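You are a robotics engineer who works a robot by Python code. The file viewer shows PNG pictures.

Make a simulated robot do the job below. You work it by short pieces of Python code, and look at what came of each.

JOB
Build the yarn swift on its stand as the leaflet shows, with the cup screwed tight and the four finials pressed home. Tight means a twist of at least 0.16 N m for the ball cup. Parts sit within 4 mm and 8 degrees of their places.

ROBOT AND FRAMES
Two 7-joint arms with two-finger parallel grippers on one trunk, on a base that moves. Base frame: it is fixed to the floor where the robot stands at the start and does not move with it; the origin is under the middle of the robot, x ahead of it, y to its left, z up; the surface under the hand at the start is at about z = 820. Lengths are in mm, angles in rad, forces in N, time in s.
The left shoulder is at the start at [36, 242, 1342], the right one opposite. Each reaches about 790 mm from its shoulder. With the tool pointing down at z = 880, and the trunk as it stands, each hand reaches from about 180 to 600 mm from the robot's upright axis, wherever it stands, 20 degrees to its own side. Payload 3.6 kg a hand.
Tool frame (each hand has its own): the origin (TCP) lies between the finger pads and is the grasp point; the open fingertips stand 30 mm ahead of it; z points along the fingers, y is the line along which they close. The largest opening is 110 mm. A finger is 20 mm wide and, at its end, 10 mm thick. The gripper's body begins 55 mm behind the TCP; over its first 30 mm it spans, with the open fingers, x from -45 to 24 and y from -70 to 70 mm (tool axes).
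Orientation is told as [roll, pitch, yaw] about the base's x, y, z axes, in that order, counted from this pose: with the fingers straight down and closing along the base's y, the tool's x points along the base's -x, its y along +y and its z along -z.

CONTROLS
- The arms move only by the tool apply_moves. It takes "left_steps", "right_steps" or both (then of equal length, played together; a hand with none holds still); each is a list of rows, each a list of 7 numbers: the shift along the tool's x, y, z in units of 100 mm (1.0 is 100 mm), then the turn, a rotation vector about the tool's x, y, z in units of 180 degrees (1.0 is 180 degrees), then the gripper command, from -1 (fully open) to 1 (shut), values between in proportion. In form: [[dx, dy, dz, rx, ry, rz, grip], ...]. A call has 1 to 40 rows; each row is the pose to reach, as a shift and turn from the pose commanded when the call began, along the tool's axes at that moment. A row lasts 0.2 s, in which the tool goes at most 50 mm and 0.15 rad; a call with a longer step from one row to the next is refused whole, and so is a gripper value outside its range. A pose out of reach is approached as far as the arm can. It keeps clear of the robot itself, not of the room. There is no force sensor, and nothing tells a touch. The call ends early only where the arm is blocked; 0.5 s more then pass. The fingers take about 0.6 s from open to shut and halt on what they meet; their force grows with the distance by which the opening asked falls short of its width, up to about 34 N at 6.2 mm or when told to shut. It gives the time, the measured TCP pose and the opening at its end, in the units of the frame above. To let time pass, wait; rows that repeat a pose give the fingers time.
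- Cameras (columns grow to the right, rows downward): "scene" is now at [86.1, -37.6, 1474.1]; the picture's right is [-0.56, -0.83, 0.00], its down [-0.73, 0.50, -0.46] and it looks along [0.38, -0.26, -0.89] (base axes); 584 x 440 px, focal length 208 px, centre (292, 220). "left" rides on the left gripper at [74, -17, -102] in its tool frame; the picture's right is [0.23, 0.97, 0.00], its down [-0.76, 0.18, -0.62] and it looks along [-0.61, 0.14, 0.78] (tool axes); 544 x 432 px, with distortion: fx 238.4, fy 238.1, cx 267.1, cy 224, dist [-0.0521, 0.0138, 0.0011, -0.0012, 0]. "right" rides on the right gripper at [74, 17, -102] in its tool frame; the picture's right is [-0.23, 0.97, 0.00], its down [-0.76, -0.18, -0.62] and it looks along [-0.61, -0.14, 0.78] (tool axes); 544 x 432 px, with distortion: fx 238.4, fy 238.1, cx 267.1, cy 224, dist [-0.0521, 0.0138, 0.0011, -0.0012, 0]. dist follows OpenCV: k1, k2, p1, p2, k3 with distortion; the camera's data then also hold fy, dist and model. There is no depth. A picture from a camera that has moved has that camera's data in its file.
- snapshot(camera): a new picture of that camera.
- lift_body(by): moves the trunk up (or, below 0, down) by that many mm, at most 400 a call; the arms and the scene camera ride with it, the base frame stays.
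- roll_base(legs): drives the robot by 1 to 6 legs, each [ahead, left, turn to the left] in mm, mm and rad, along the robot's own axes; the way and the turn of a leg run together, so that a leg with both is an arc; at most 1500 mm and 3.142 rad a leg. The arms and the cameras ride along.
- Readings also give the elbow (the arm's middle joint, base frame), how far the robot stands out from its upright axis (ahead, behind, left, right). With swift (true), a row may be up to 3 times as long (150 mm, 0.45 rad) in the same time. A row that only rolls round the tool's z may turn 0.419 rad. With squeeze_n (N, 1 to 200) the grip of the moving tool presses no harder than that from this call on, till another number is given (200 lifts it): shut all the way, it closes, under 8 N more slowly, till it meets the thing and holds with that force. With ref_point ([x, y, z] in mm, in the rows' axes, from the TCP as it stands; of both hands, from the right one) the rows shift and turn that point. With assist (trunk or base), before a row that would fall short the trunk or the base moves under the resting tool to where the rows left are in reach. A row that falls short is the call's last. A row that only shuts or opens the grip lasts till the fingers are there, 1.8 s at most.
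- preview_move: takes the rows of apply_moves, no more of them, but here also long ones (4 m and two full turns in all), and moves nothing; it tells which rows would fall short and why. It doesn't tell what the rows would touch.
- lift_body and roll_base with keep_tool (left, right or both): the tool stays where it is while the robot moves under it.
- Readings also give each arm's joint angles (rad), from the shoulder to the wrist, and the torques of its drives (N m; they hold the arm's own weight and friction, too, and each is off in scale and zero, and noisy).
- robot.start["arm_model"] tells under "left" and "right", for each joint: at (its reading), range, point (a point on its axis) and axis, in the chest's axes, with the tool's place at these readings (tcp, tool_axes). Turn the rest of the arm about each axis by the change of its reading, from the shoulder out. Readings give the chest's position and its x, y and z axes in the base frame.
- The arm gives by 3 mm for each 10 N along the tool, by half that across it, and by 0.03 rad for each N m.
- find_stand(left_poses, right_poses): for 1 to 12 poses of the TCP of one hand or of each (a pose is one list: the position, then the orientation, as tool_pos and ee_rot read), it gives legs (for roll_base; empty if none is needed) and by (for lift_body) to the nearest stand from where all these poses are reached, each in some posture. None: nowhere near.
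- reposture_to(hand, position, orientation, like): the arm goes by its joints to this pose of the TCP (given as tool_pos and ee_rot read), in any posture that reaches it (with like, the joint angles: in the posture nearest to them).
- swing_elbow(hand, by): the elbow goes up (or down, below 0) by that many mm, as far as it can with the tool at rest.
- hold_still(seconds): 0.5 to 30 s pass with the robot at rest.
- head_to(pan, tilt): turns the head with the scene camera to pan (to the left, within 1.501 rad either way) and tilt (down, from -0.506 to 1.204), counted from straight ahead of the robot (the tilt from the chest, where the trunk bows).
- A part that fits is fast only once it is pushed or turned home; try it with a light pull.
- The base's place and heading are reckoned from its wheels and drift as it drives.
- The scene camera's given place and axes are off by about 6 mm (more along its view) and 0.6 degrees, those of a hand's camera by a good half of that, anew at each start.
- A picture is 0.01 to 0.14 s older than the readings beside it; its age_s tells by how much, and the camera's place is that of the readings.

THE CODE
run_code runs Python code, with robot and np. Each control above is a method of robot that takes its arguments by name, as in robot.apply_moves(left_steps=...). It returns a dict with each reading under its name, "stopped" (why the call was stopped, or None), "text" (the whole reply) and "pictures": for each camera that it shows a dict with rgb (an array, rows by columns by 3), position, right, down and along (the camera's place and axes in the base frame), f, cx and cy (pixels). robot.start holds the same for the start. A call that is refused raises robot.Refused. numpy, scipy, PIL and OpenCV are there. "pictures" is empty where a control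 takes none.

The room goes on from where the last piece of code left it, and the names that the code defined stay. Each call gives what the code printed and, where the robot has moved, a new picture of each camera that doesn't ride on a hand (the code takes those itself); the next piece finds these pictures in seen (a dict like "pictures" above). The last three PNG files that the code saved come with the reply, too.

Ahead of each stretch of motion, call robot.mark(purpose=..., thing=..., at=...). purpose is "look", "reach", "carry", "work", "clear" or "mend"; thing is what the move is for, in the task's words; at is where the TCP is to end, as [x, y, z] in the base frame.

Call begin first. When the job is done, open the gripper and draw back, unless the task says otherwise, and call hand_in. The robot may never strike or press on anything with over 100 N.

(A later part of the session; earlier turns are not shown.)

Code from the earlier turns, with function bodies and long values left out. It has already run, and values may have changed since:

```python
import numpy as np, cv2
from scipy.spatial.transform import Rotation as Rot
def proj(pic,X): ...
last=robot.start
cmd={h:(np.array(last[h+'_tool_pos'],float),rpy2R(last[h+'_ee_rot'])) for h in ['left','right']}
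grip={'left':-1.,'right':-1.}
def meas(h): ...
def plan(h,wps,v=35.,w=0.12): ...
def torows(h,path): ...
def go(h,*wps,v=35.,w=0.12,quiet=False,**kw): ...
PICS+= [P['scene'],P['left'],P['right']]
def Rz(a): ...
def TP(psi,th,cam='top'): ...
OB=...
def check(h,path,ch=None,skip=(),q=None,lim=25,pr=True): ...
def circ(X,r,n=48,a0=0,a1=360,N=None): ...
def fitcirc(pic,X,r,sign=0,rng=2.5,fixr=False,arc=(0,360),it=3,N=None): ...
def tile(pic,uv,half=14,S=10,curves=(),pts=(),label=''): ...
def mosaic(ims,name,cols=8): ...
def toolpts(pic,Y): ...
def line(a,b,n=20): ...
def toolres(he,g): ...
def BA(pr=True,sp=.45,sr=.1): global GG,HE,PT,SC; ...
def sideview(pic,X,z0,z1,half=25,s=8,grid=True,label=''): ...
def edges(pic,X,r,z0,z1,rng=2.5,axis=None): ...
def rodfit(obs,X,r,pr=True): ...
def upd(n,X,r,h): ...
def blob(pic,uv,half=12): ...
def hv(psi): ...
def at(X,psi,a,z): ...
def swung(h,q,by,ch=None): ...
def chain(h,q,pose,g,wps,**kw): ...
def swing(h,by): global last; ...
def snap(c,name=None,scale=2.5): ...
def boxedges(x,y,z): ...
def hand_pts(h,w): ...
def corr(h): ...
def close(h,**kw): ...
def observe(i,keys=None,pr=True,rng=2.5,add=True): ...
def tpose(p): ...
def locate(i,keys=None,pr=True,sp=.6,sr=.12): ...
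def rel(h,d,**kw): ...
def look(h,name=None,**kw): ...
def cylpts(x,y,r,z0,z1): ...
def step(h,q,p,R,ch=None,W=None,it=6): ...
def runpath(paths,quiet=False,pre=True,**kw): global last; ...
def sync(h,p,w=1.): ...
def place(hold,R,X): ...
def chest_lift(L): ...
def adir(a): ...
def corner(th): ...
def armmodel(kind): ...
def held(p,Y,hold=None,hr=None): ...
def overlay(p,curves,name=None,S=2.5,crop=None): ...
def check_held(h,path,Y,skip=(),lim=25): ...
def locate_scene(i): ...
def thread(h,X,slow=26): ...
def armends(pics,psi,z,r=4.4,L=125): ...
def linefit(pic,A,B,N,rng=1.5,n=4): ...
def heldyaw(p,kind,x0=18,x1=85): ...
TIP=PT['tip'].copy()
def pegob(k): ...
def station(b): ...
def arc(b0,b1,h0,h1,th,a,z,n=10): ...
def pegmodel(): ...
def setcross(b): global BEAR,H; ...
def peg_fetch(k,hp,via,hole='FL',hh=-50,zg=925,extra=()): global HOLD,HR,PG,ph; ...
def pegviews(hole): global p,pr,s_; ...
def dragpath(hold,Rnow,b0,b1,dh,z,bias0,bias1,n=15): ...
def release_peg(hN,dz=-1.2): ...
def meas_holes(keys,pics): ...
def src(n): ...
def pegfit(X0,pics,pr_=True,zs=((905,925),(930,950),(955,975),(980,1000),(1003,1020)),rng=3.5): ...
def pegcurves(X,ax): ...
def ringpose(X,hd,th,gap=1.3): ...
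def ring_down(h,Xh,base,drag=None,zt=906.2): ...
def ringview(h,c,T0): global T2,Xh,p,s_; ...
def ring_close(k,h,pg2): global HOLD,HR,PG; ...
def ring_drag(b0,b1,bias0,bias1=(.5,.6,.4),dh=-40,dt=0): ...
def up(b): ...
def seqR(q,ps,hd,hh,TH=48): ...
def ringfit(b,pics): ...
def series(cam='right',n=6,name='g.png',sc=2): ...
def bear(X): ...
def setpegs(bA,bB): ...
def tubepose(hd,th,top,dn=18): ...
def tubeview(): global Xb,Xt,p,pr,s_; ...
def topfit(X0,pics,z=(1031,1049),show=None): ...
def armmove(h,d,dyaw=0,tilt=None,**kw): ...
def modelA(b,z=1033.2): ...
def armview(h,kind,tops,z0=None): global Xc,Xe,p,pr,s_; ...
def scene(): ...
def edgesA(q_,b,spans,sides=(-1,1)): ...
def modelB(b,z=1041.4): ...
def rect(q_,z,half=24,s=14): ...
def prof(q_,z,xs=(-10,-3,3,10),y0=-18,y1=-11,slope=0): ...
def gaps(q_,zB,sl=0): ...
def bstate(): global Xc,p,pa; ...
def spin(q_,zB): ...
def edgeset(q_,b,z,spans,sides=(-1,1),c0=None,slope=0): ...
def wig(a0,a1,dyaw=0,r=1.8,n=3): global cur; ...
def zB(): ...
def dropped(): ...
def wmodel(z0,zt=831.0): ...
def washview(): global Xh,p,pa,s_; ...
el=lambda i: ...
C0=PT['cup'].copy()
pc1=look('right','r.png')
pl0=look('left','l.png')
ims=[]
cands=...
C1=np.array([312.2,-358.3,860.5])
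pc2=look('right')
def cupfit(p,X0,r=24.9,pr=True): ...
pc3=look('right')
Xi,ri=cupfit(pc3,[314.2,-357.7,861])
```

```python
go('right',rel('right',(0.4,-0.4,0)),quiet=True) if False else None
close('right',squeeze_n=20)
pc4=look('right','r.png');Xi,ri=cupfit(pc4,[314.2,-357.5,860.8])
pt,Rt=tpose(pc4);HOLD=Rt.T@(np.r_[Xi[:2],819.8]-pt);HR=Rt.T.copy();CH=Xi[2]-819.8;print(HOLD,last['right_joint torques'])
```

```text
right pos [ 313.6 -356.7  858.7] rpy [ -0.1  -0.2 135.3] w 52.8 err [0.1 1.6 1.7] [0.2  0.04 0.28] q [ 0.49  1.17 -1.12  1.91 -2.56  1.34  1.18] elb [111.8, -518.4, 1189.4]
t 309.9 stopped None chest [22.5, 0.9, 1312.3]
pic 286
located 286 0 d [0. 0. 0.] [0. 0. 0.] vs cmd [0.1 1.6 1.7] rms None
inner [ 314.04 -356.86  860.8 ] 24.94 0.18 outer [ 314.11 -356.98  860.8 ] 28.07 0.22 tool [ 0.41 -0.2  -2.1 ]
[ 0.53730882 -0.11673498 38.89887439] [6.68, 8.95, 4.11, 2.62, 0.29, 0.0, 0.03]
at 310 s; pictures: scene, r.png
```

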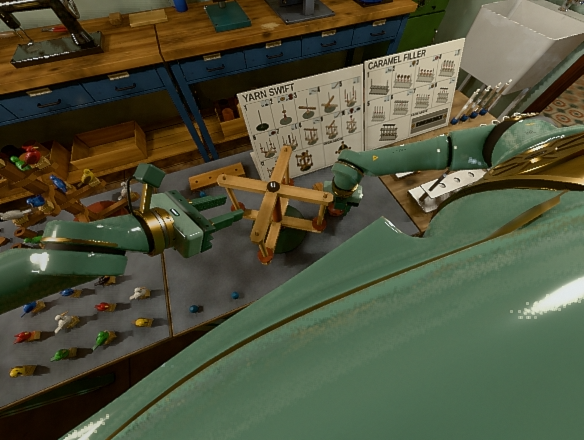

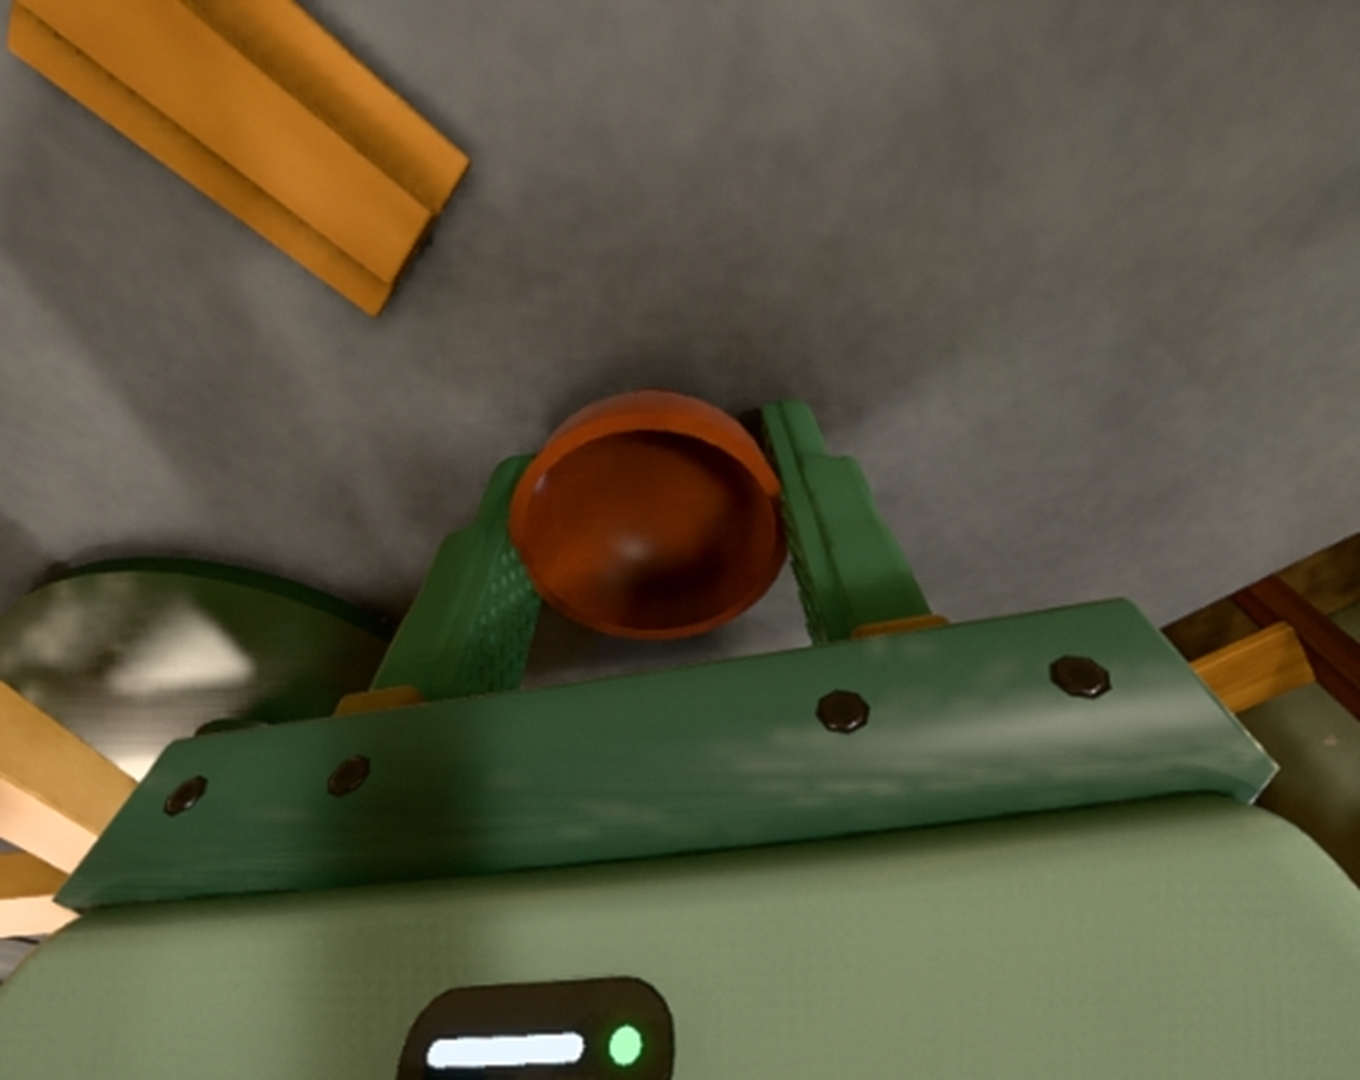

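```python
OB.pop('cup',None)
PSI0=190
R1=TP(PSI0,0);P1=place(HOLD,R1,TIP+[0.3,0.3,15])
wps=[dict(p=(C1[0]+8,C1[1]-8,905),R=TP(-35,0),wr=.145),dict(p=(365,-378,1020),R=TP(10,0),wr=.145),dict(p=(385,-345,1122),R=TP(75,0),wr=.145),dict(p=P1,R=R1,wr=.145)]
pr=plan('right',wps);check('right',pr,skip=('table',))
Y=np.r_[circ(np.array([0,0,39.]),15,12)[0],circ(np.array([0,0,5.]),28,12)[0]];check_held('right',pr,Y,skip=('table',))
robot.mark(purpose='carry',thing='ball cup',at=[float(x) for x in place(HOLD,R1,TIP-[0,0,2])])
runpath({'right':pr})
pa=look('right','r.png');pb=look('left','l.png');print(last['right_joint torques'])
```

```text
rows 30 ikerr 0.0 margin [1.4  1.2  1.04 0.36 0.34 0.81 0.39] min|j6| 1.37 qend [ 1.57  0.8  -1.52  2.14 -2.24  1.95 -2.61] elbow [ 280. -444. 1299.]
  clear: [(('fing', 'spindle'), 23, 29)]
  clear: [(('held', 'spindle'), 15, 28)]
Traceback (most recent call last):
  File "code196", line 8, in <module>
    runpath({'right':pr})
    ~~~~~~~^^^^^^^^^^^^^^
  File "code45", line 11, in runpath
    if 'every row is in reach' not in t: raise RuntimeError(t)
                                         ^^^^^^^^^^^^^^^^^^^^^
RuntimeError: right hand would fall short: row 24, 25, 26, 27, 28, 29, 30 (row 24: joint 5, 7 at its end (1 is at the shoulder); short by 3.0 mm and 0.803 rad; another posture of the arm reaches the last pose; with assist the robot looks for a place from which the rows are in reach)
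at 310 s; pictures: scene
```

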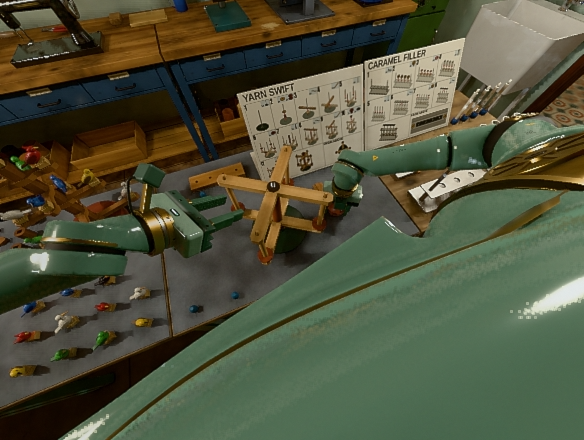

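```python
def pv(h,wps,**kw):
    p=plan(h,wps,**kw);t=robot.preview_move(**{h+'_steps':torows(h,p[:40])})['text'];print(len(p),t[:330]);return p
for PSI0 in (190,170,140):
  R1=TP(PSI0,0);P1=place(HOLD,R1,TIP+[0.3,0.3,15])
  for nm,wps in dict(
    a=[dict(p=(C1[0]+8,C1[1]-8,905),R=TP(-35,0),wr=.145),dict(p=(365,-378,1020),R=TP(10,0),wr=.145),dict(p=(385,-345,1122),R=TP(75,0),wr=.145),dict(p=P1,R=R1,wr=.145)],
    b=[dict(p=(C1[0]+8,C1[1]-4,885),R=TP(-40,0),wr=.145),dict(p=(375,-378,930),R=TP(-15,0),wr=.145),dict(p=(395,-372,1020),R=TP(15,0),wr=.145),dict(p=(395,-345,1122),R=TP(60,0),wr=.145),dict(p=P1,R=R1,wr=.145)],
    c=[dict(p=(C1[0]+8,C1[1]-4,885),R=TP(-40,0),wr=.145),dict(p=(375,-378,930),R=TP(-20,0),wr=.145),dict(p=(395,-365,1122),R=TP(15,0),wr=.145),dict(p=P1,R=TP(50,0),wr=.145),dict(R=R1,wr=.4)],
    ).items():
    print(PSI0,nm,end=' ');pv('right',wps)
```

```text
190 a 30 right hand would fall short: row 24, 25, 26, 27, 28, 29, 30 (row 24: joint 5, 7 at its end (1 is at the shoulder); short by 3.0 mm and 0.803 rad; another posture of the arm reaches the last pose; with assist the robot looks for a place from which the rows are in reach)
190 b 31 right hand would fall short: row 25, 26, 27, 28, 29, 30, 31 (row 25: joint 5, 7 at its end (1 is at the shoulder); short by 3.0 mm and 0.82 rad; another posture of the arm reaches the last pose; with assist the robot looks for a place from which the rows are in reach)
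190 c 23 right hand would fall short: row 21, 22, 23 (row 21: joint 5, 7 at its end (1 is at the shoulder); short by 1.0 mm and 0.855 rad; another posture of the arm reaches the last pose; with assist the robot looks for a place from which the rows are in reach)
170 a 28 right hand would fall short: row 24, 25, 26, 27, 28 (row 24: joint 5, 7 at its end (1 is at the shoulder); short by 3.0 mm and 0.89 rad; another posture of the arm reaches the last pose; with assist the robot looks for a place from which the rows are in reach)
170 b 29 right hand would fall short: row 25, 26, 27, 28, 29 (row 25: joint 5, 7 at its end (1 is at the shoulder); short by 4.0 mm and 0.908 rad; another posture of the arm reaches the last pose; with assist the robot looks for a place from which the rows are in reach)
170 c 22 right hand would fall short: row 21, 22 (row 21: joint 5, 7 at its end (1 is at the shoulder); short by 1.0 mm and 0.855 rad; another posture of the arm reaches the last pose; with assist the robot looks for a place from which the rows are in reach)
140 a 24 right hand would fall short: row 24 (row 24: joint 5, 7 at its end (1 is at the shoulder); short by 4.0 mm and 1.03 rad; another posture of the arm reaches the last pose; with assist the robot looks for a place from which the rows are in reach)
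140 b 25 right hand would fall short: row 25 (row 25: joint 5, 7 at its end (1 is at the shoulder); short by 4.0 mm and 1.047 rad; another posture of the arm reaches the last pose; with assist the robot looks for a place from which the rows are in reach)
140 c 20 right hand would fall short: row 20 (row 20: joint 5, 7 at its end (1 is at the shoulder); short by 2.0 mm and 1.047 rad; another posture of the arm reaches the last pose; with assist the robot looks for a place from which the rows are in reach)
at 310 s; pictures: scene
```

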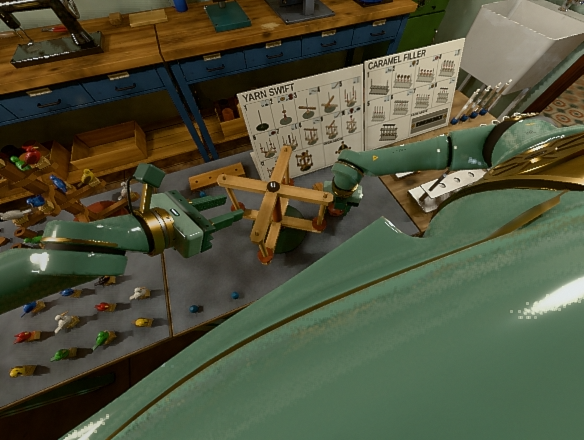

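```python
def torows(h,path):
    p0,Ra=cmd[h];out=[];prev=np.zeros(3)
    for p,R,g in path:
        r_=Rot.from_matrix(Ra.T@R).as_rotvec();a=np.linalg.norm(r_)
        if a>1e-9:
            c=[r_/a*(a+2*np.pi*k) for k in (-2,-1,0,1)];r_=min(c,key=lambda x:np.linalg.norm(x-prev))
        prev=r_;out.append([float(x) for x in np.r_[Ra.T@(p-p0)/100.,r_/np.pi,g]])
    return out
for PSI0 in (200,190):
  R1=TP(PSI0,0);P1=place(HOLD,R1,TIP+[0.3,0.3,15])
  for nm,wps in dict(
    a=[dict(p=(C1[0]+8,C1[1]-8,905),R=TP(-35,0),wr=.145),dict(p=(365,-378,1020),R=TP(10,0),wr=.145),dict(p=(385,-345,1122),R=TP(75,0),wr=.145),dict(p=P1,R=R1,wr=.145)],
    b=[dict(p=(C1[0]+8,C1[1]-4,885),R=TP(-40,0),wr=.145),dict(p=(375,-378,930),R=TP(-15,0),wr=.145),dict(p=(395,-372,1020),R=TP(15,0),wr=.145),dict(p=(395,-345,1122),R=TP(60,0),wr=.145),dict(p=P1,R=R1,wr=.145)],
    ).items():
    print(PSI0,nm,end=' ');pv('right',wps)
```

```text
200 a 32 every row is in reach
200 b 32 every row is in reach
190 a 30 every row is in reach
190 b 31 every row is in reach
at 310 s; pictures: scene
```

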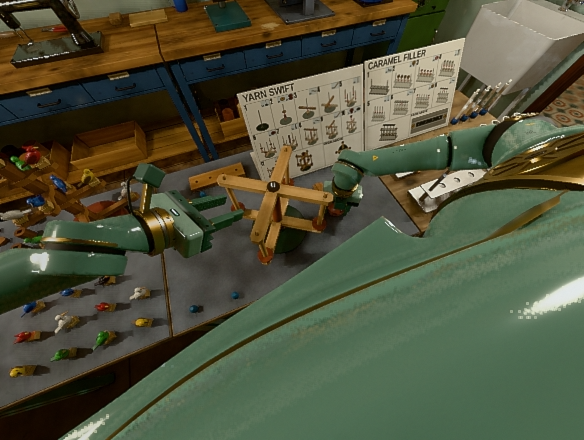

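```python
PSI0=195
R1=TP(PSI0,0);P1=place(HOLD,R1,TIP+[0.3,0.3,15])
wps=[dict(p=(C1[0]+8,C1[1]-4,885),R=TP(-40,0),wr=.145),dict(p=(368,-378,935),R=TP(-15,0),wr=.145),dict(p=(392,-372,1025),R=TP(17,0),wr=.145),dict(p=(392,-345,1122),R=TP(66,0),wr=.145),dict(p=P1,R=R1,wr=.145)]
pr=plan('right',wps);check('right',pr,skip=('table',));check_held('right',pr,Y,skip=('table',))
robot.mark(purpose='carry',thing='ball cup',at=[float(x) for x in place(HOLD,R1,TIP-[0,0,2])])
runpath({'right':pr})
pa=look('right','r.png');pb=look('left','l.png');print(last['right_joint torques'],last["right joints allow a turn about the tool's z of"])
```

```text
rows 31 ikerr 0.0 margin [1.34 1.2  0.98 0.36 0.35 0.83 0.33] min|j6| 1.38 qend [ 1.63  0.8  -1.59  2.14 -2.19  1.89 -2.67] elbow [ 280. -445. 1311.]
  clear: [(('fing', 'spindle'), 23, 30)]
  clear: [(('held', 'spindle'), 15, 29)]
right pos [ 373.8 -171.8 1117.8] rpy [ 0.2  0.1 15.1] w 52.8 err [-0.7 -0.8  2.1] [0.21 0.11 0.07] q [ 1.6   0.8  -1.55  2.14 -2.21  1.92 -2.69] elb [280.9, -443.7, 1304.6]
t 316.5 stopped None chest [22.5, 0.9, 1312.3]
pic 287
located 287 1 d [-0.14  0.12 -0.11] [0.02 0.05 0.04] vs cmd [-0.8  -0.66  1.97] rms 0.04
pic 288
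located 288 4 d [ 0.03  0.31 -0.29] [0.07 0.06 0.07] vs cmd [0.52 1.08 1.01] rms 0.11
[13.26, 0.87, 6.42, -0.01, 0.27, -0.09, 0.05] [6.109, -0.349]
at 317 s; pictures: scene, r.png, l.png
```

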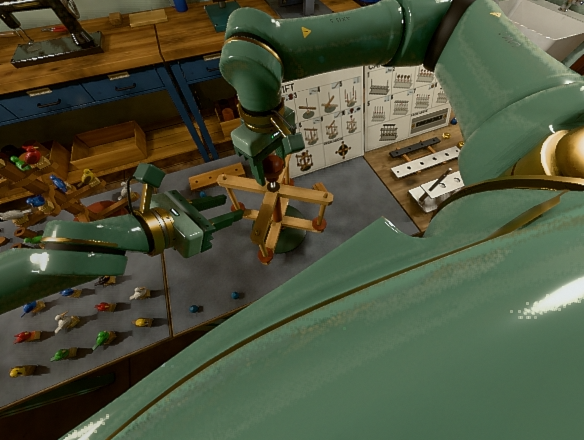

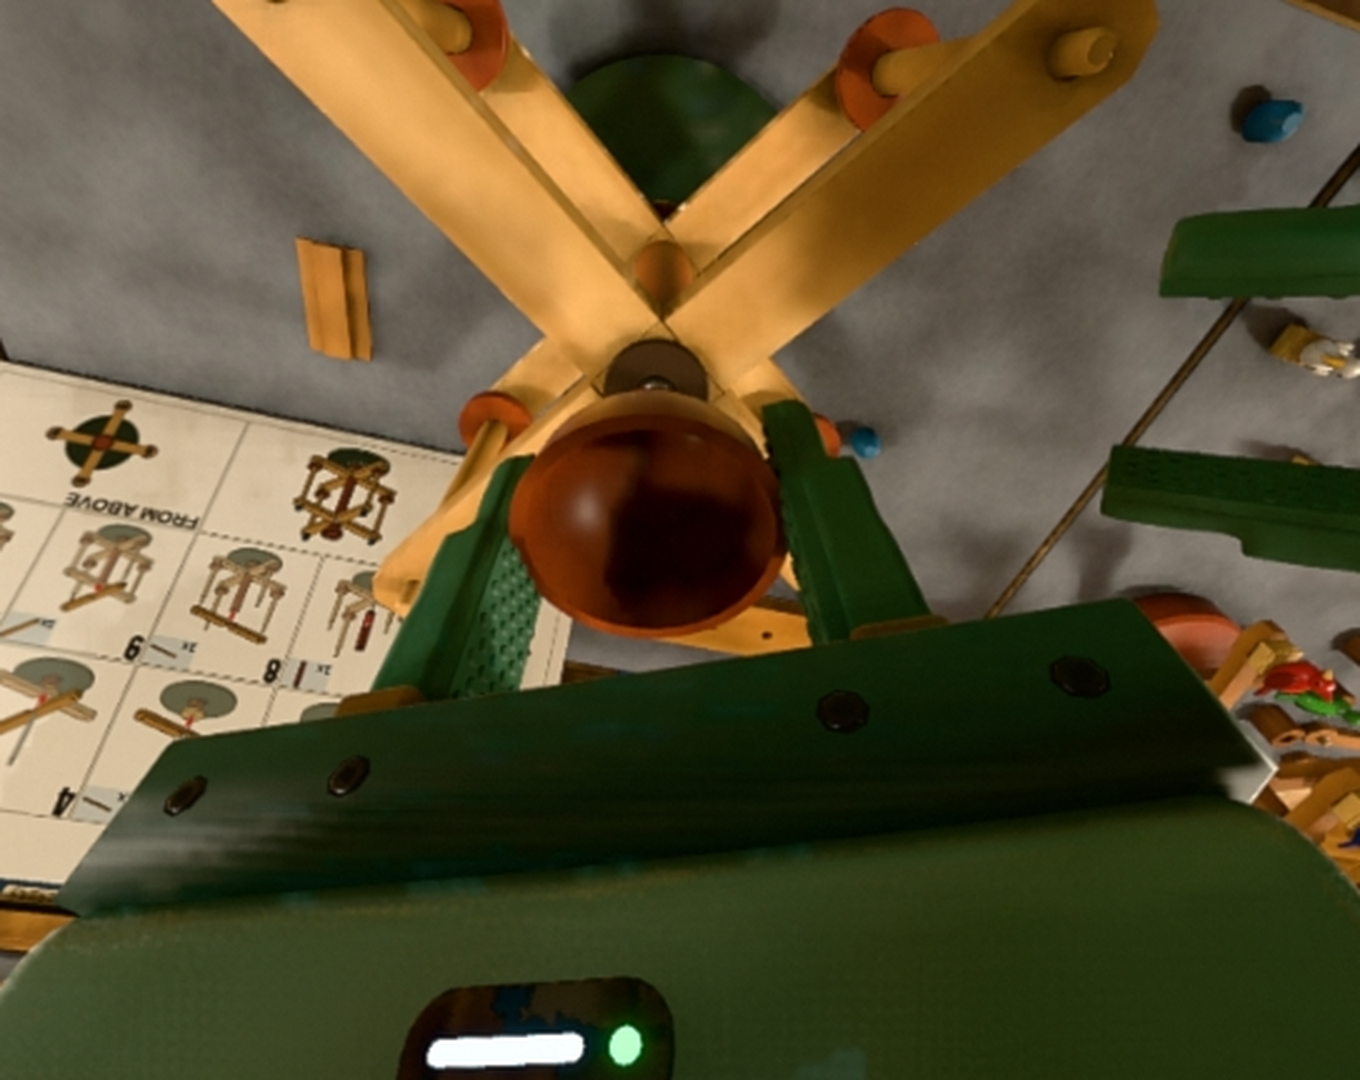

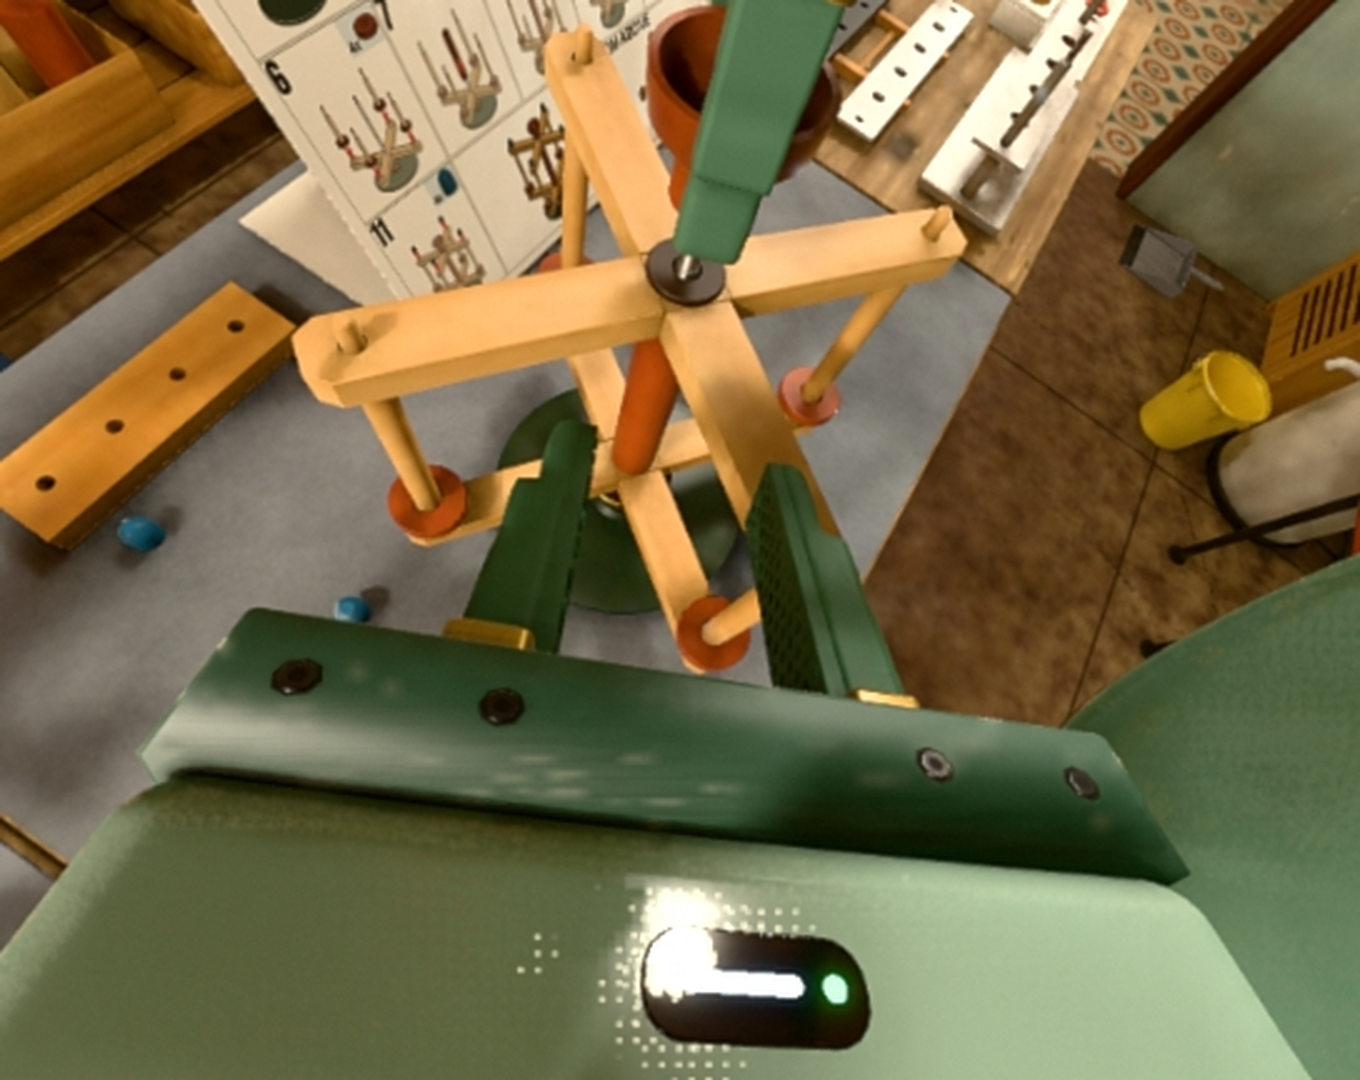

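```python
pa=look('right')
B=held(pa,[0,0,0]);Rm=held(pa,[0,0,CH]);print('bottom',B,'rim',Rm)
Xi,ri=cupfit(pa,Rm)
print('spindle in left',edges(pl0,TIP,4,1049,1060,2.5))
for p in (pa,pb,PICS[281]):
    print('washer',fitcirc(p,np.r_[TIP[:2],1045.5],15,rng=2.5,arc=(130,260) if p is pa else (0,360)))
print('rim in left',fitcirc(pb,Rm,28,rng=2,arc=(-150,40)),fitcirc(pb,Rm,25,rng=2,arc=(-150,60)))
cv=lambda:[circ(Rm,28,60)[0],circ(B,14.5,40)[0],circ(TIP,4,16)[0],circ(np.r_[TIP[:2],1047.5],6,20)[0],circ(np.r_[TIP[:2],1045.5],15,40)[0]]
mosaic([tile(pa,proj(pa,TIP-[0,0,10]),30,11,cv()),tile(pb,proj(pb,B+[0,0,12]),66,5,cv()),tile(pl0,proj(pl0,TIP-[0,0,10]),22,15,cv()[2:])],'m.png')
```

```text
pic 289
located 289 2 d [-0.24  0.33 -0.26] [0.07 0.1  0.06] vs cmd [-0.9  -0.46  1.82] rms 0.23
bottom [ 372.92344086 -171.5394554  1078.64388689] rim [ 373.21691626 -171.78123468 1119.64212362]
inner [ 373.03 -171.74 1119.64] 24.86 0.32 outer [ 373.07 -171.85 1119.64] 27.93 0.26 tool [ 0.59 -0.11 -2.1 ]
spindle in left (0.4825727380812168, 3.044979731777706, array([-0.99139788, -0.13088257,  0.        ]))
washer (array([ 371.85021284, -171.59604884, 1045.5       ]), 15.362164567270005, 0.14146660631362337)
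washer (array([ 374.1082363 , -169.98613714, 1045.5       ]), 16.337065780581185, 0.3029854436749211)
washer (array([ 375.66386144, -171.55206392, 1045.5       ]), 15.989684469956803, 0.19077233004655728)
rim in left (array([ 373.01678953, -171.53792665, 1119.64212362]), 28.42516507250404, 0.2680999590657187) (array([ 373.41455284, -172.13377861, 1119.64212362]), 24.97988648792187, 0.29803731353892393)
at 317 s; pictures: m.png
```

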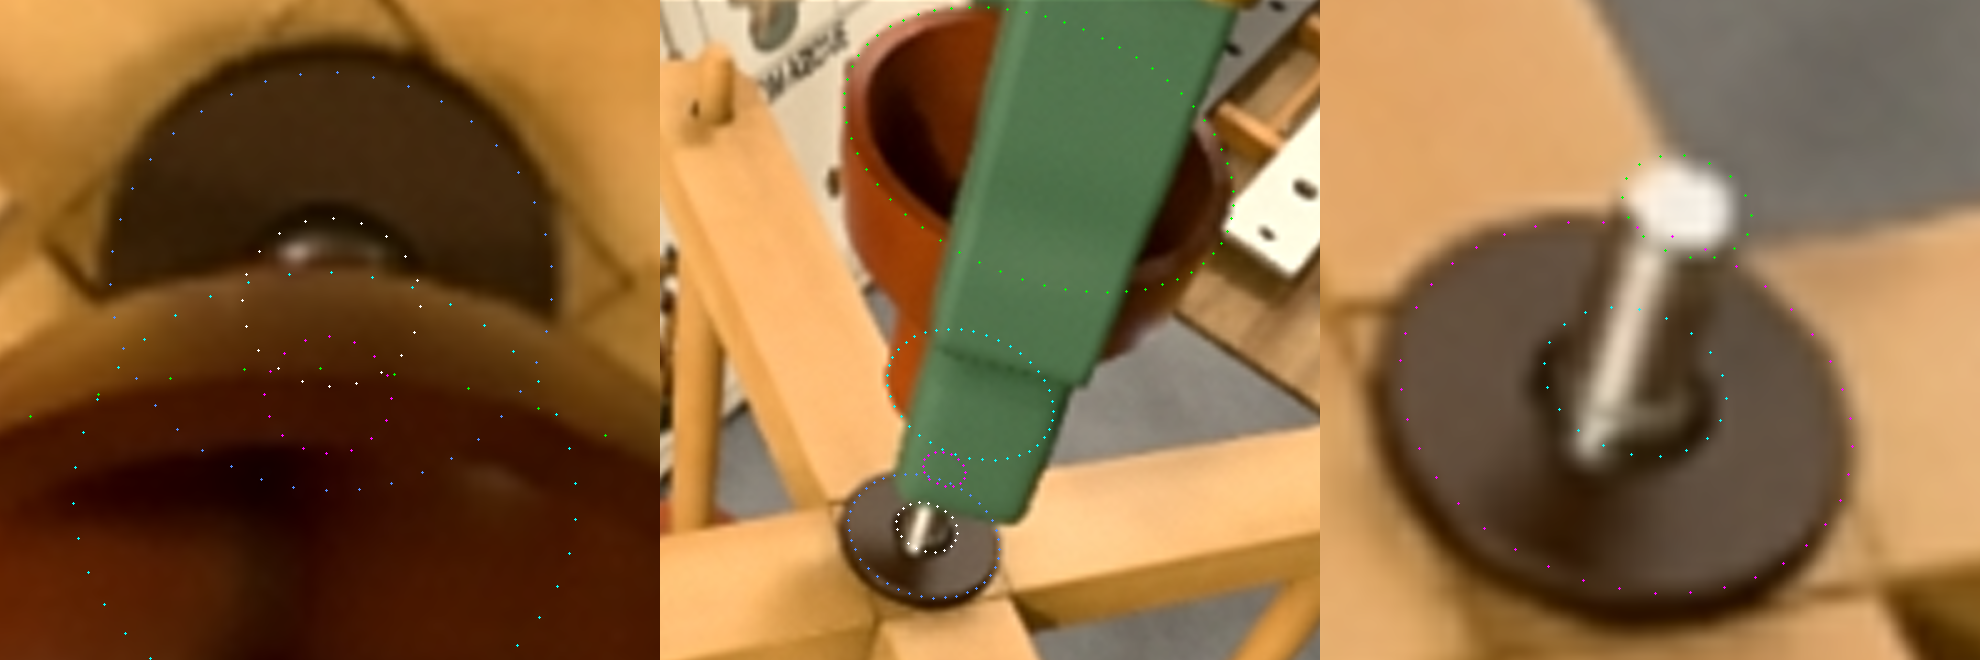

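```python
SP=np.array([374.1,-171.35,1061.8])
def cupstat(lab=''):
    p,R=meas('right');B=p+R@HOLD
    print(lab,'bottom',np.round(B,2),'err',np.round(p-cmd['right'][0],2),'tilt',np.round(np.degrees(R[:2,2]),2),'psi',round(np.degrees(np.arctan2(R[1,0],R[0,0])),2),'w',last['right_grip_width'],'tq',last['right_joint torques'],'q7',last['right_joint angles'][6])
go('right',rel('right',(1.1,0.25,-15.5),v=6),quiet=True);cupstat()
pa=look('right');pb=look('left')
B=held(pa,[0,0,0]);Rm=held(pa,[0,0,CH]);Xi,ri=cupfit(pa,Rm)
print('rim in left',fitcirc(pb,Rm,28,rng=2,arc=(-150,40)),fitcirc(pb,Rm,25,rng=2,arc=(-150,60)))
cv=lambda:[circ(Rm,28,60)[0],circ(B,14.5,40)[0],circ(np.r_[SP[:2],1045.5],16,40)[0]]
mosaic([tile(pa,proj(pa,TIP),50,7,cv()),tile(pb,proj(pb,B+[0,0,12]),58,6,cv())],'m.png')
```

```text
bottom [ 375.03 -170.51 1062.9 ] err [0.04 0.36 1.58] tilt [-0.11  0.21] psi -164.99 w 52.8 tq [13.32, 0.41, 6.21, -0.03, 0.22, -0.1, 0.06] q7 -2.681
pic 290
located 290 2 d [-0.13  0.05 -0.12] [0.01 0.05 0.01] vs cmd [-0.08  0.41  1.46] rms 0.05
pic 291
located 291 4 d [ 0.1   0.39 -0.29] [0.08 0.05 0.11] vs cmd [0.79 1.27 1.01] rms 0.11
inner [ 374.93 -170.7  1103.78] 24.89 0.29 outer [ 374.99 -170.73 1103.78] 27.91 0.29 tool [ 0.62 -0.18 -2.1 ]
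rim in left (array([ 373.9710705 , -171.51755485, 1103.78125322]), 28.518724469991934, 0.15958411434481817) (array([ 374.19467479, -171.89064199, 1103.78125322]), 25.232614929719908, 0.3458716939505327)
at 318 s; pictures: scene, m.png
```

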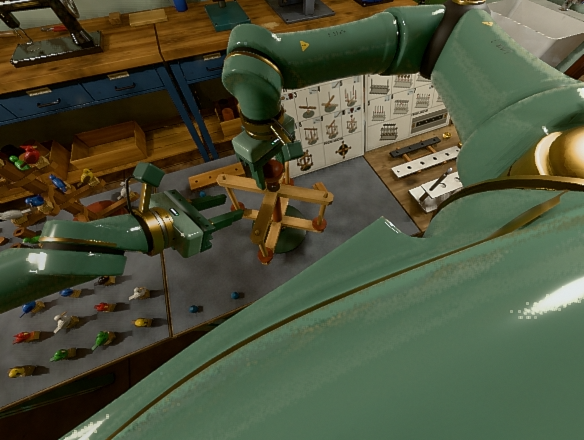

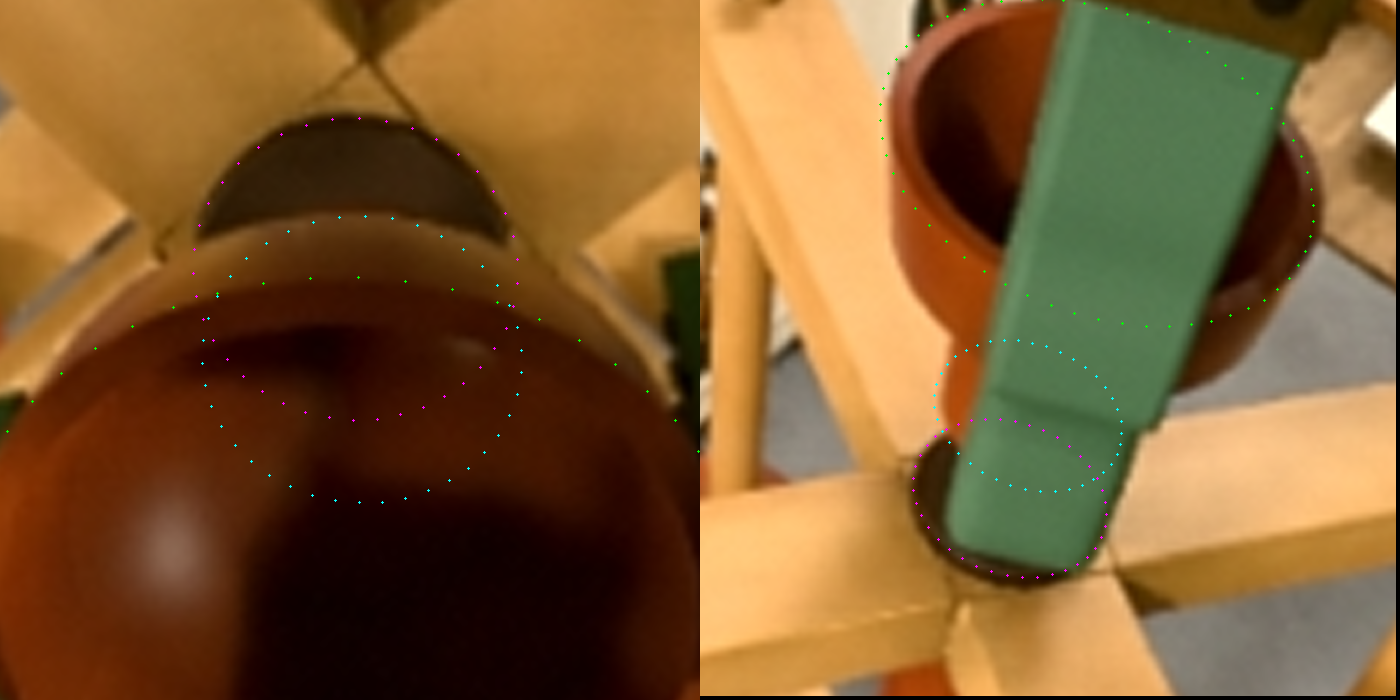

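```python
go('right',rel('right',(0,-0.5,-3.5),v=2),quiet=True);cupstat()
e=meas('right')[0]-cmd['right'][0]
def cuplook(save=True):
    global pa,pb
    robot.snapshot(camera='right');pa=snap('right');robot.snapshot(camera='left');pb=snap('left')
    locate(len(PICS)-1,pr=False)
    B=held(pa,[0,0,0]);Rm=held(pa,[0,0,CH]);Xi,ri=cupfit(pa,Rm)
    if save:
        cv=[circ(Rm,28,60)[0],circ(B,14.5,40)[0],circ(np.r_[SP[:2],1045.5],16,40)[0]]
        mosaic([tile(pa,proj(pa,Rm-[0,0,12]),87.5,4,cv),tile(pb,proj(pb,B+[0,0,12]),58,6,cv)],'m.png')
cuplook()
```

```text
bottom [ 373.76 -170.03 1059.9 ] err [-1.16  1.36  2.08] tilt [-0.22  0.18] psi -165.16 w 52.8 tq [13.45, 0.15, 5.94, 0.56, 0.25, 0.0, 0.05] q7 -2.677
pic 292
pic 293
inner [ 373.89 -170.14 1100.9 ] 24.84 0.27 outer [ 373.92 -170.29 1100.9 ] 27.91 0.28 tool [ 0.56 -0.09 -2.1 ]
at 318 s; pictures: scene, m.png
```

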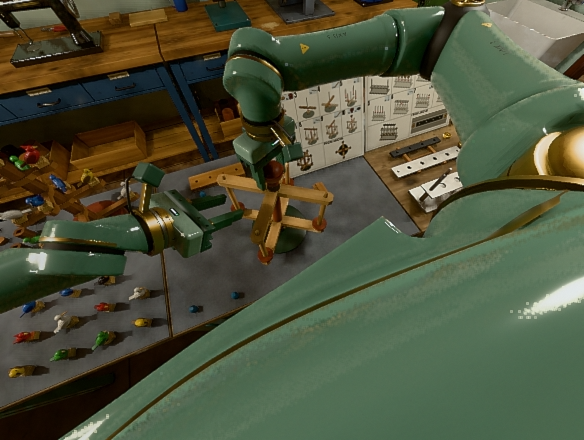

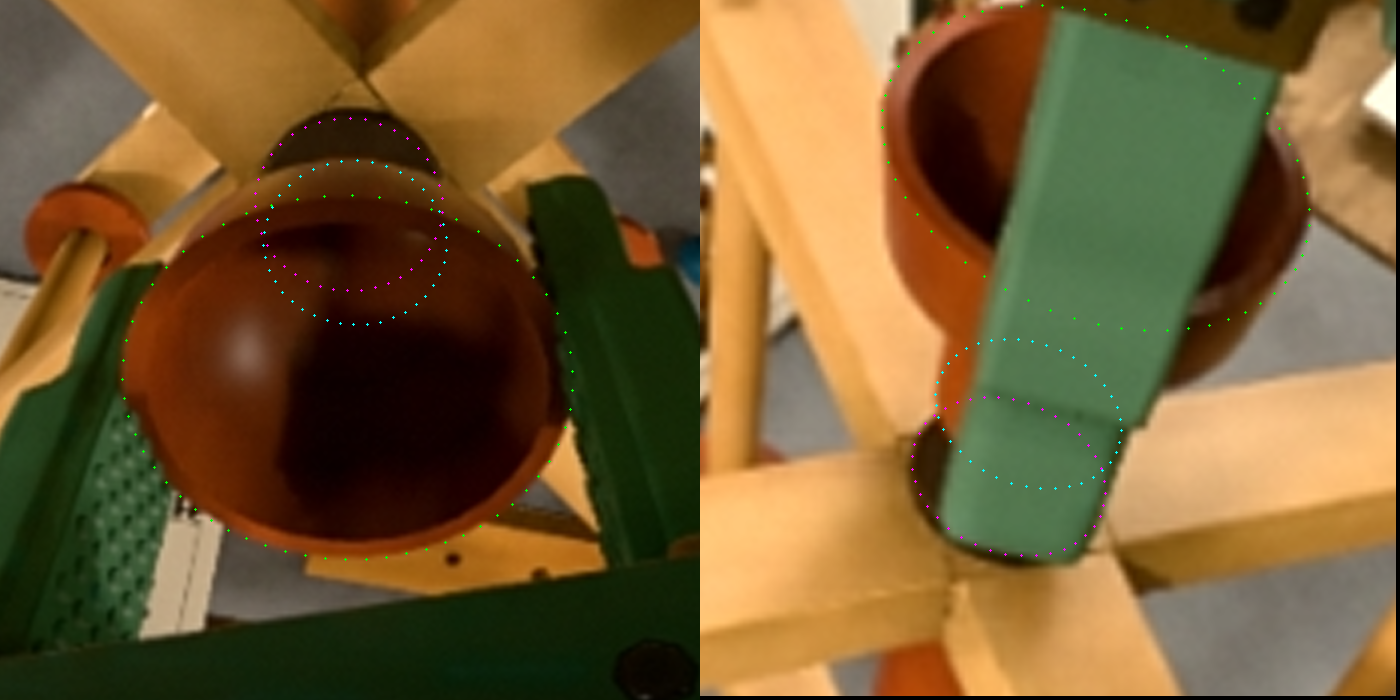

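```python
go('right',rel('right',(0,-0.3,-2.5),v=2),quiet=True);cupstat();cuplook()
```

```text
bottom [ 373.36 -171.43 1056.8 ] err [-1.56  0.26  1.48] tilt [-0.22  0.18] psi -165.16 w 52.8 tq [13.26, 1.1, 6.27, 0.51, 0.22, -0.08, 0.0] q7 -2.679
pic 294
pic 295
inner [ 373.5  -171.58 1097.8 ] 24.92 0.15 outer [ 373.51 -171.71 1097.8 ] 27.96 0.22 tool [ 0.56 -0.14 -2.1 ]
at 319 s; pictures: scene, m.png
```

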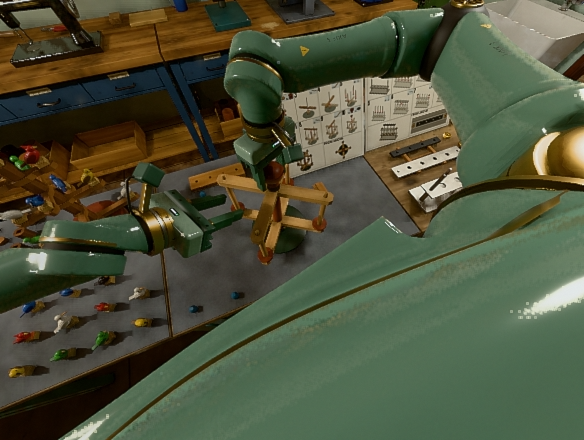

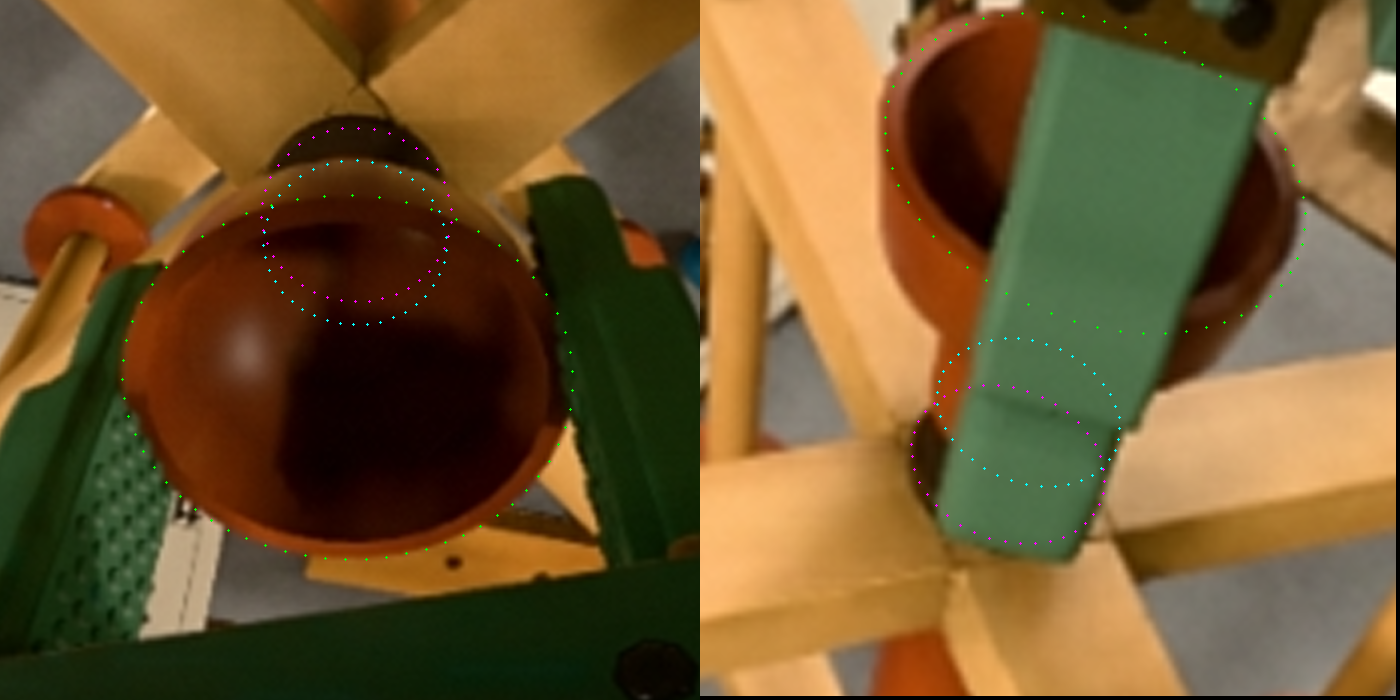

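```python
for k in range(3):
    go('right',rel('right',(0,0,-2.5),v=2.5),quiet=True);cupstat()
    if (meas('right')[0]-cmd['right'][0])[2]>2.7: break
cuplook()
```

```text
bottom [ 375.76 -171.43 1054.  ] err [0.84 0.26 1.18] tilt [-0.23  0.18] psi -165.1 w 52.8 tq [13.41, 0.77, 6.2, 0.14, 0.23, -0.08, 0.01] q7 -2.677
 bottom [ 374.56 -170.93 1054.1 ] err [-0.36  0.76  3.78] tilt [-0.23  0.18] psi -165.1 w 52.5 tq [11.78, 0.88, 5.11, -0.23, 0.16, -0.32, 0.01] q7 -2.676
pic 296
pic 297
inner [ 374.33 -171.21 1095.1 ] 24.88 0.26 outer [ 374.34 -171.23 1095.1 ] 27.94 0.17 tool [ 0.96 -0.16 -2.1 ]
at 320 s; pictures: scene, m.png
```

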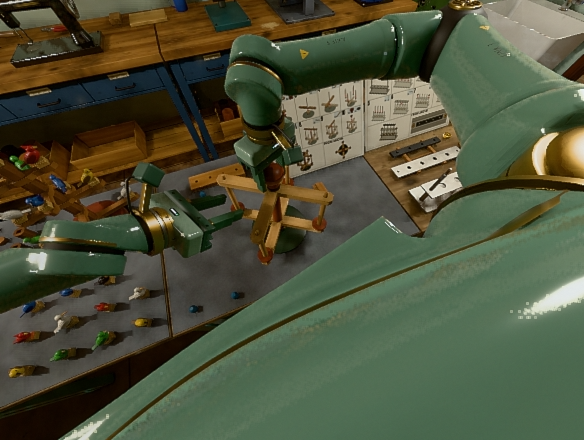

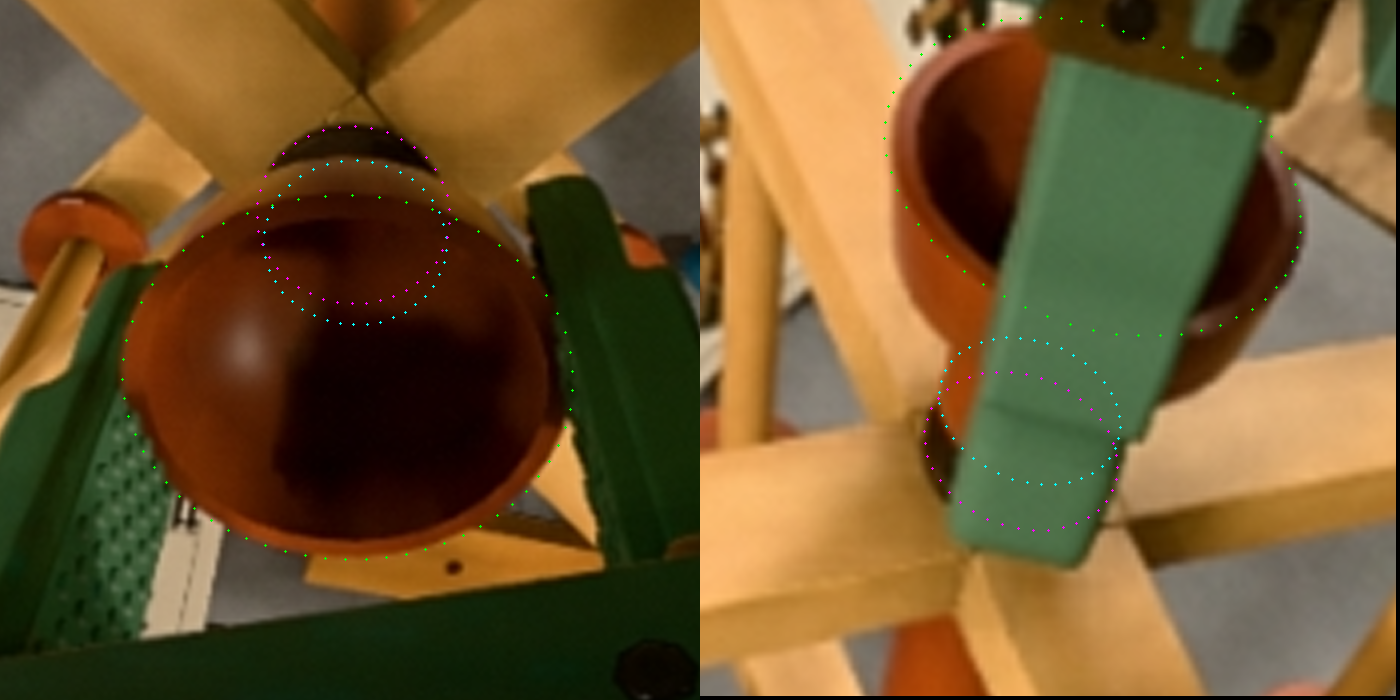

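```python
HOLD=np.array([0.8,-0.12,38.9])
PSI=195.
def screwpath(dpsi,dz,step=0.3):
    p0,R0_=cmd['right'];X=p0+R0_@HOLD;n=int(np.ceil(abs(np.radians(dpsi))/step));out=[]
    for i in range(1,n+1):
        R=Rz(dpsi*i/n)@R0_;out.append((X+[0,0,dz*i/n]-R@HOLD,R,grip['right']))
    return out
def screw(dpsi,dz,step=0.3,**kw):
    global PSI
    runpath({'right':screwpath(dpsi,dz,step)},quiet=True,**kw);PSI+=dpsi;cupstat(f'PSI {PSI}')
robot.mark(purpose='work',thing='ball cup',at=[float(SP[0]),float(SP[1]),1087.])
try: screw(-170,-1.2)
except robot.Refused as e:
    print('refused',e)
cuplook()
```

```text
PSI 25.0 bottom [ 373.23 -170.88 1052.7 ] err [-1.64  0.93  3.58] tilt [0.08 0.1 ] psi 25.19 w 52.6 tq [11.92, 1.51, 5.5, 0.55, -0.21, -0.25, 0.04] q7 0.093
pic 298
pic 299
inner [ 373.07 -170.89 1093.7 ] 24.99 0.18 outer [ 373.21 -170.91 1093.7 ] 28.01 0.2 tool [ 0.74 -0.22 -2.1 ]
at 323 s; pictures: scene, m.png
```

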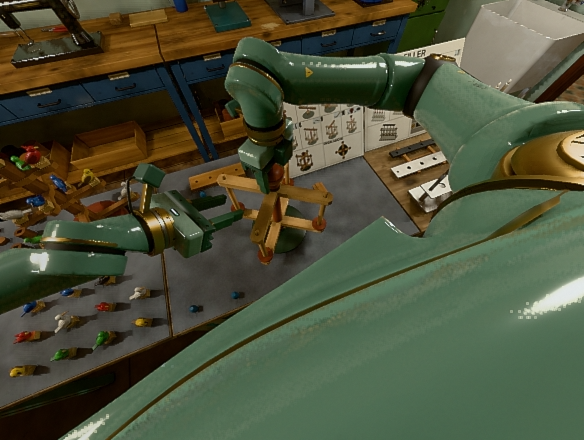

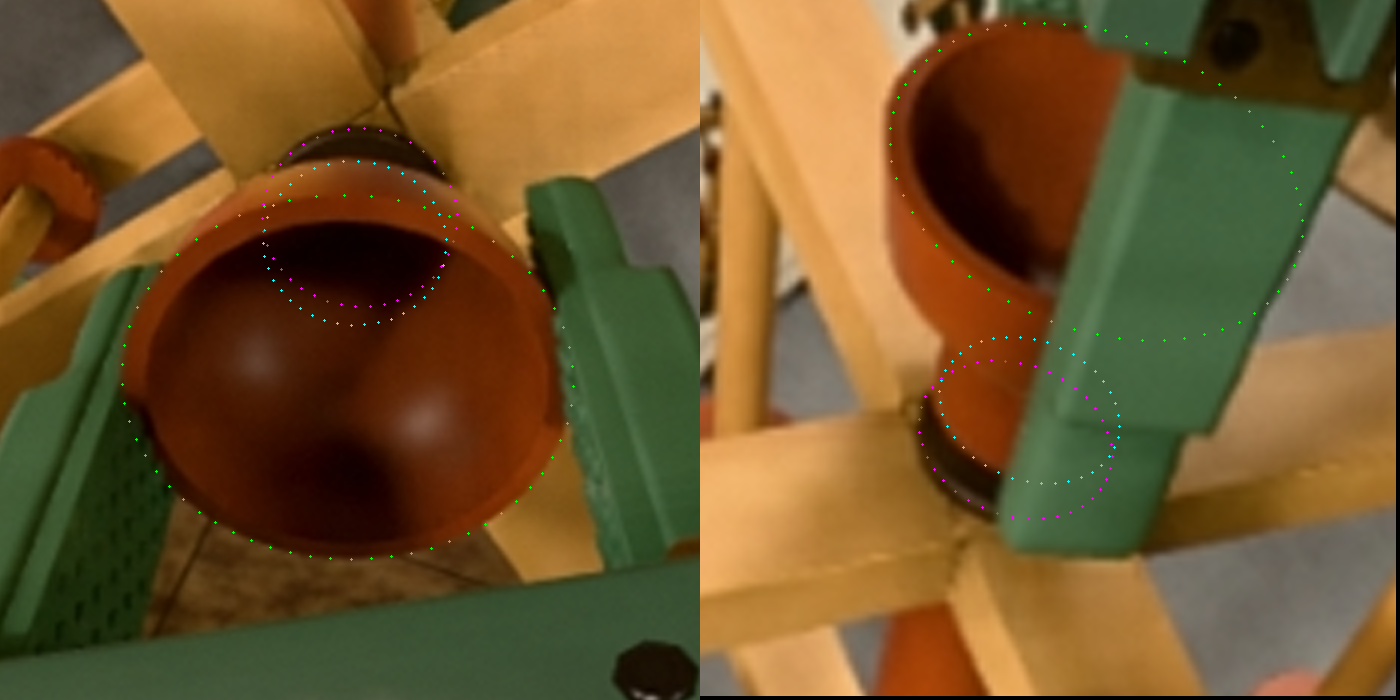

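```python
print(last["right joints allow a turn about the tool's z of"])
screw(-155,-1.0);cuplook();print(last["right joints allow a turn about the tool's z of"],last['right_joint angles'],last['right_elbow'])
```

```text
[3.142, -3.491]
PSI -130.0 bottom [ 372.9  -170.82 1051.9 ] err [-1.84  1.09  3.78] tilt [-0.12 -0.05] psi -130.21 w 52.2 tq [11.41, 2.27, 4.82, 0.96, 0.14, 0.19, 0.06] q7 2.716
pic 300
pic 301
inner [ 373.14 -170.64 1092.9 ] 24.98 0.1 outer [ 373.27 -170.78 1092.9 ] 28.11 0.21 tool [ 0.59 -0.15 -2.1 ]
[0.349, -6.109] [1.178, 0.738, -1.15, 2.129, -2.648, 2.309, 2.716] [269.1, -432.3, 1212.6]
at 325 s; pictures: scene, m.png
```

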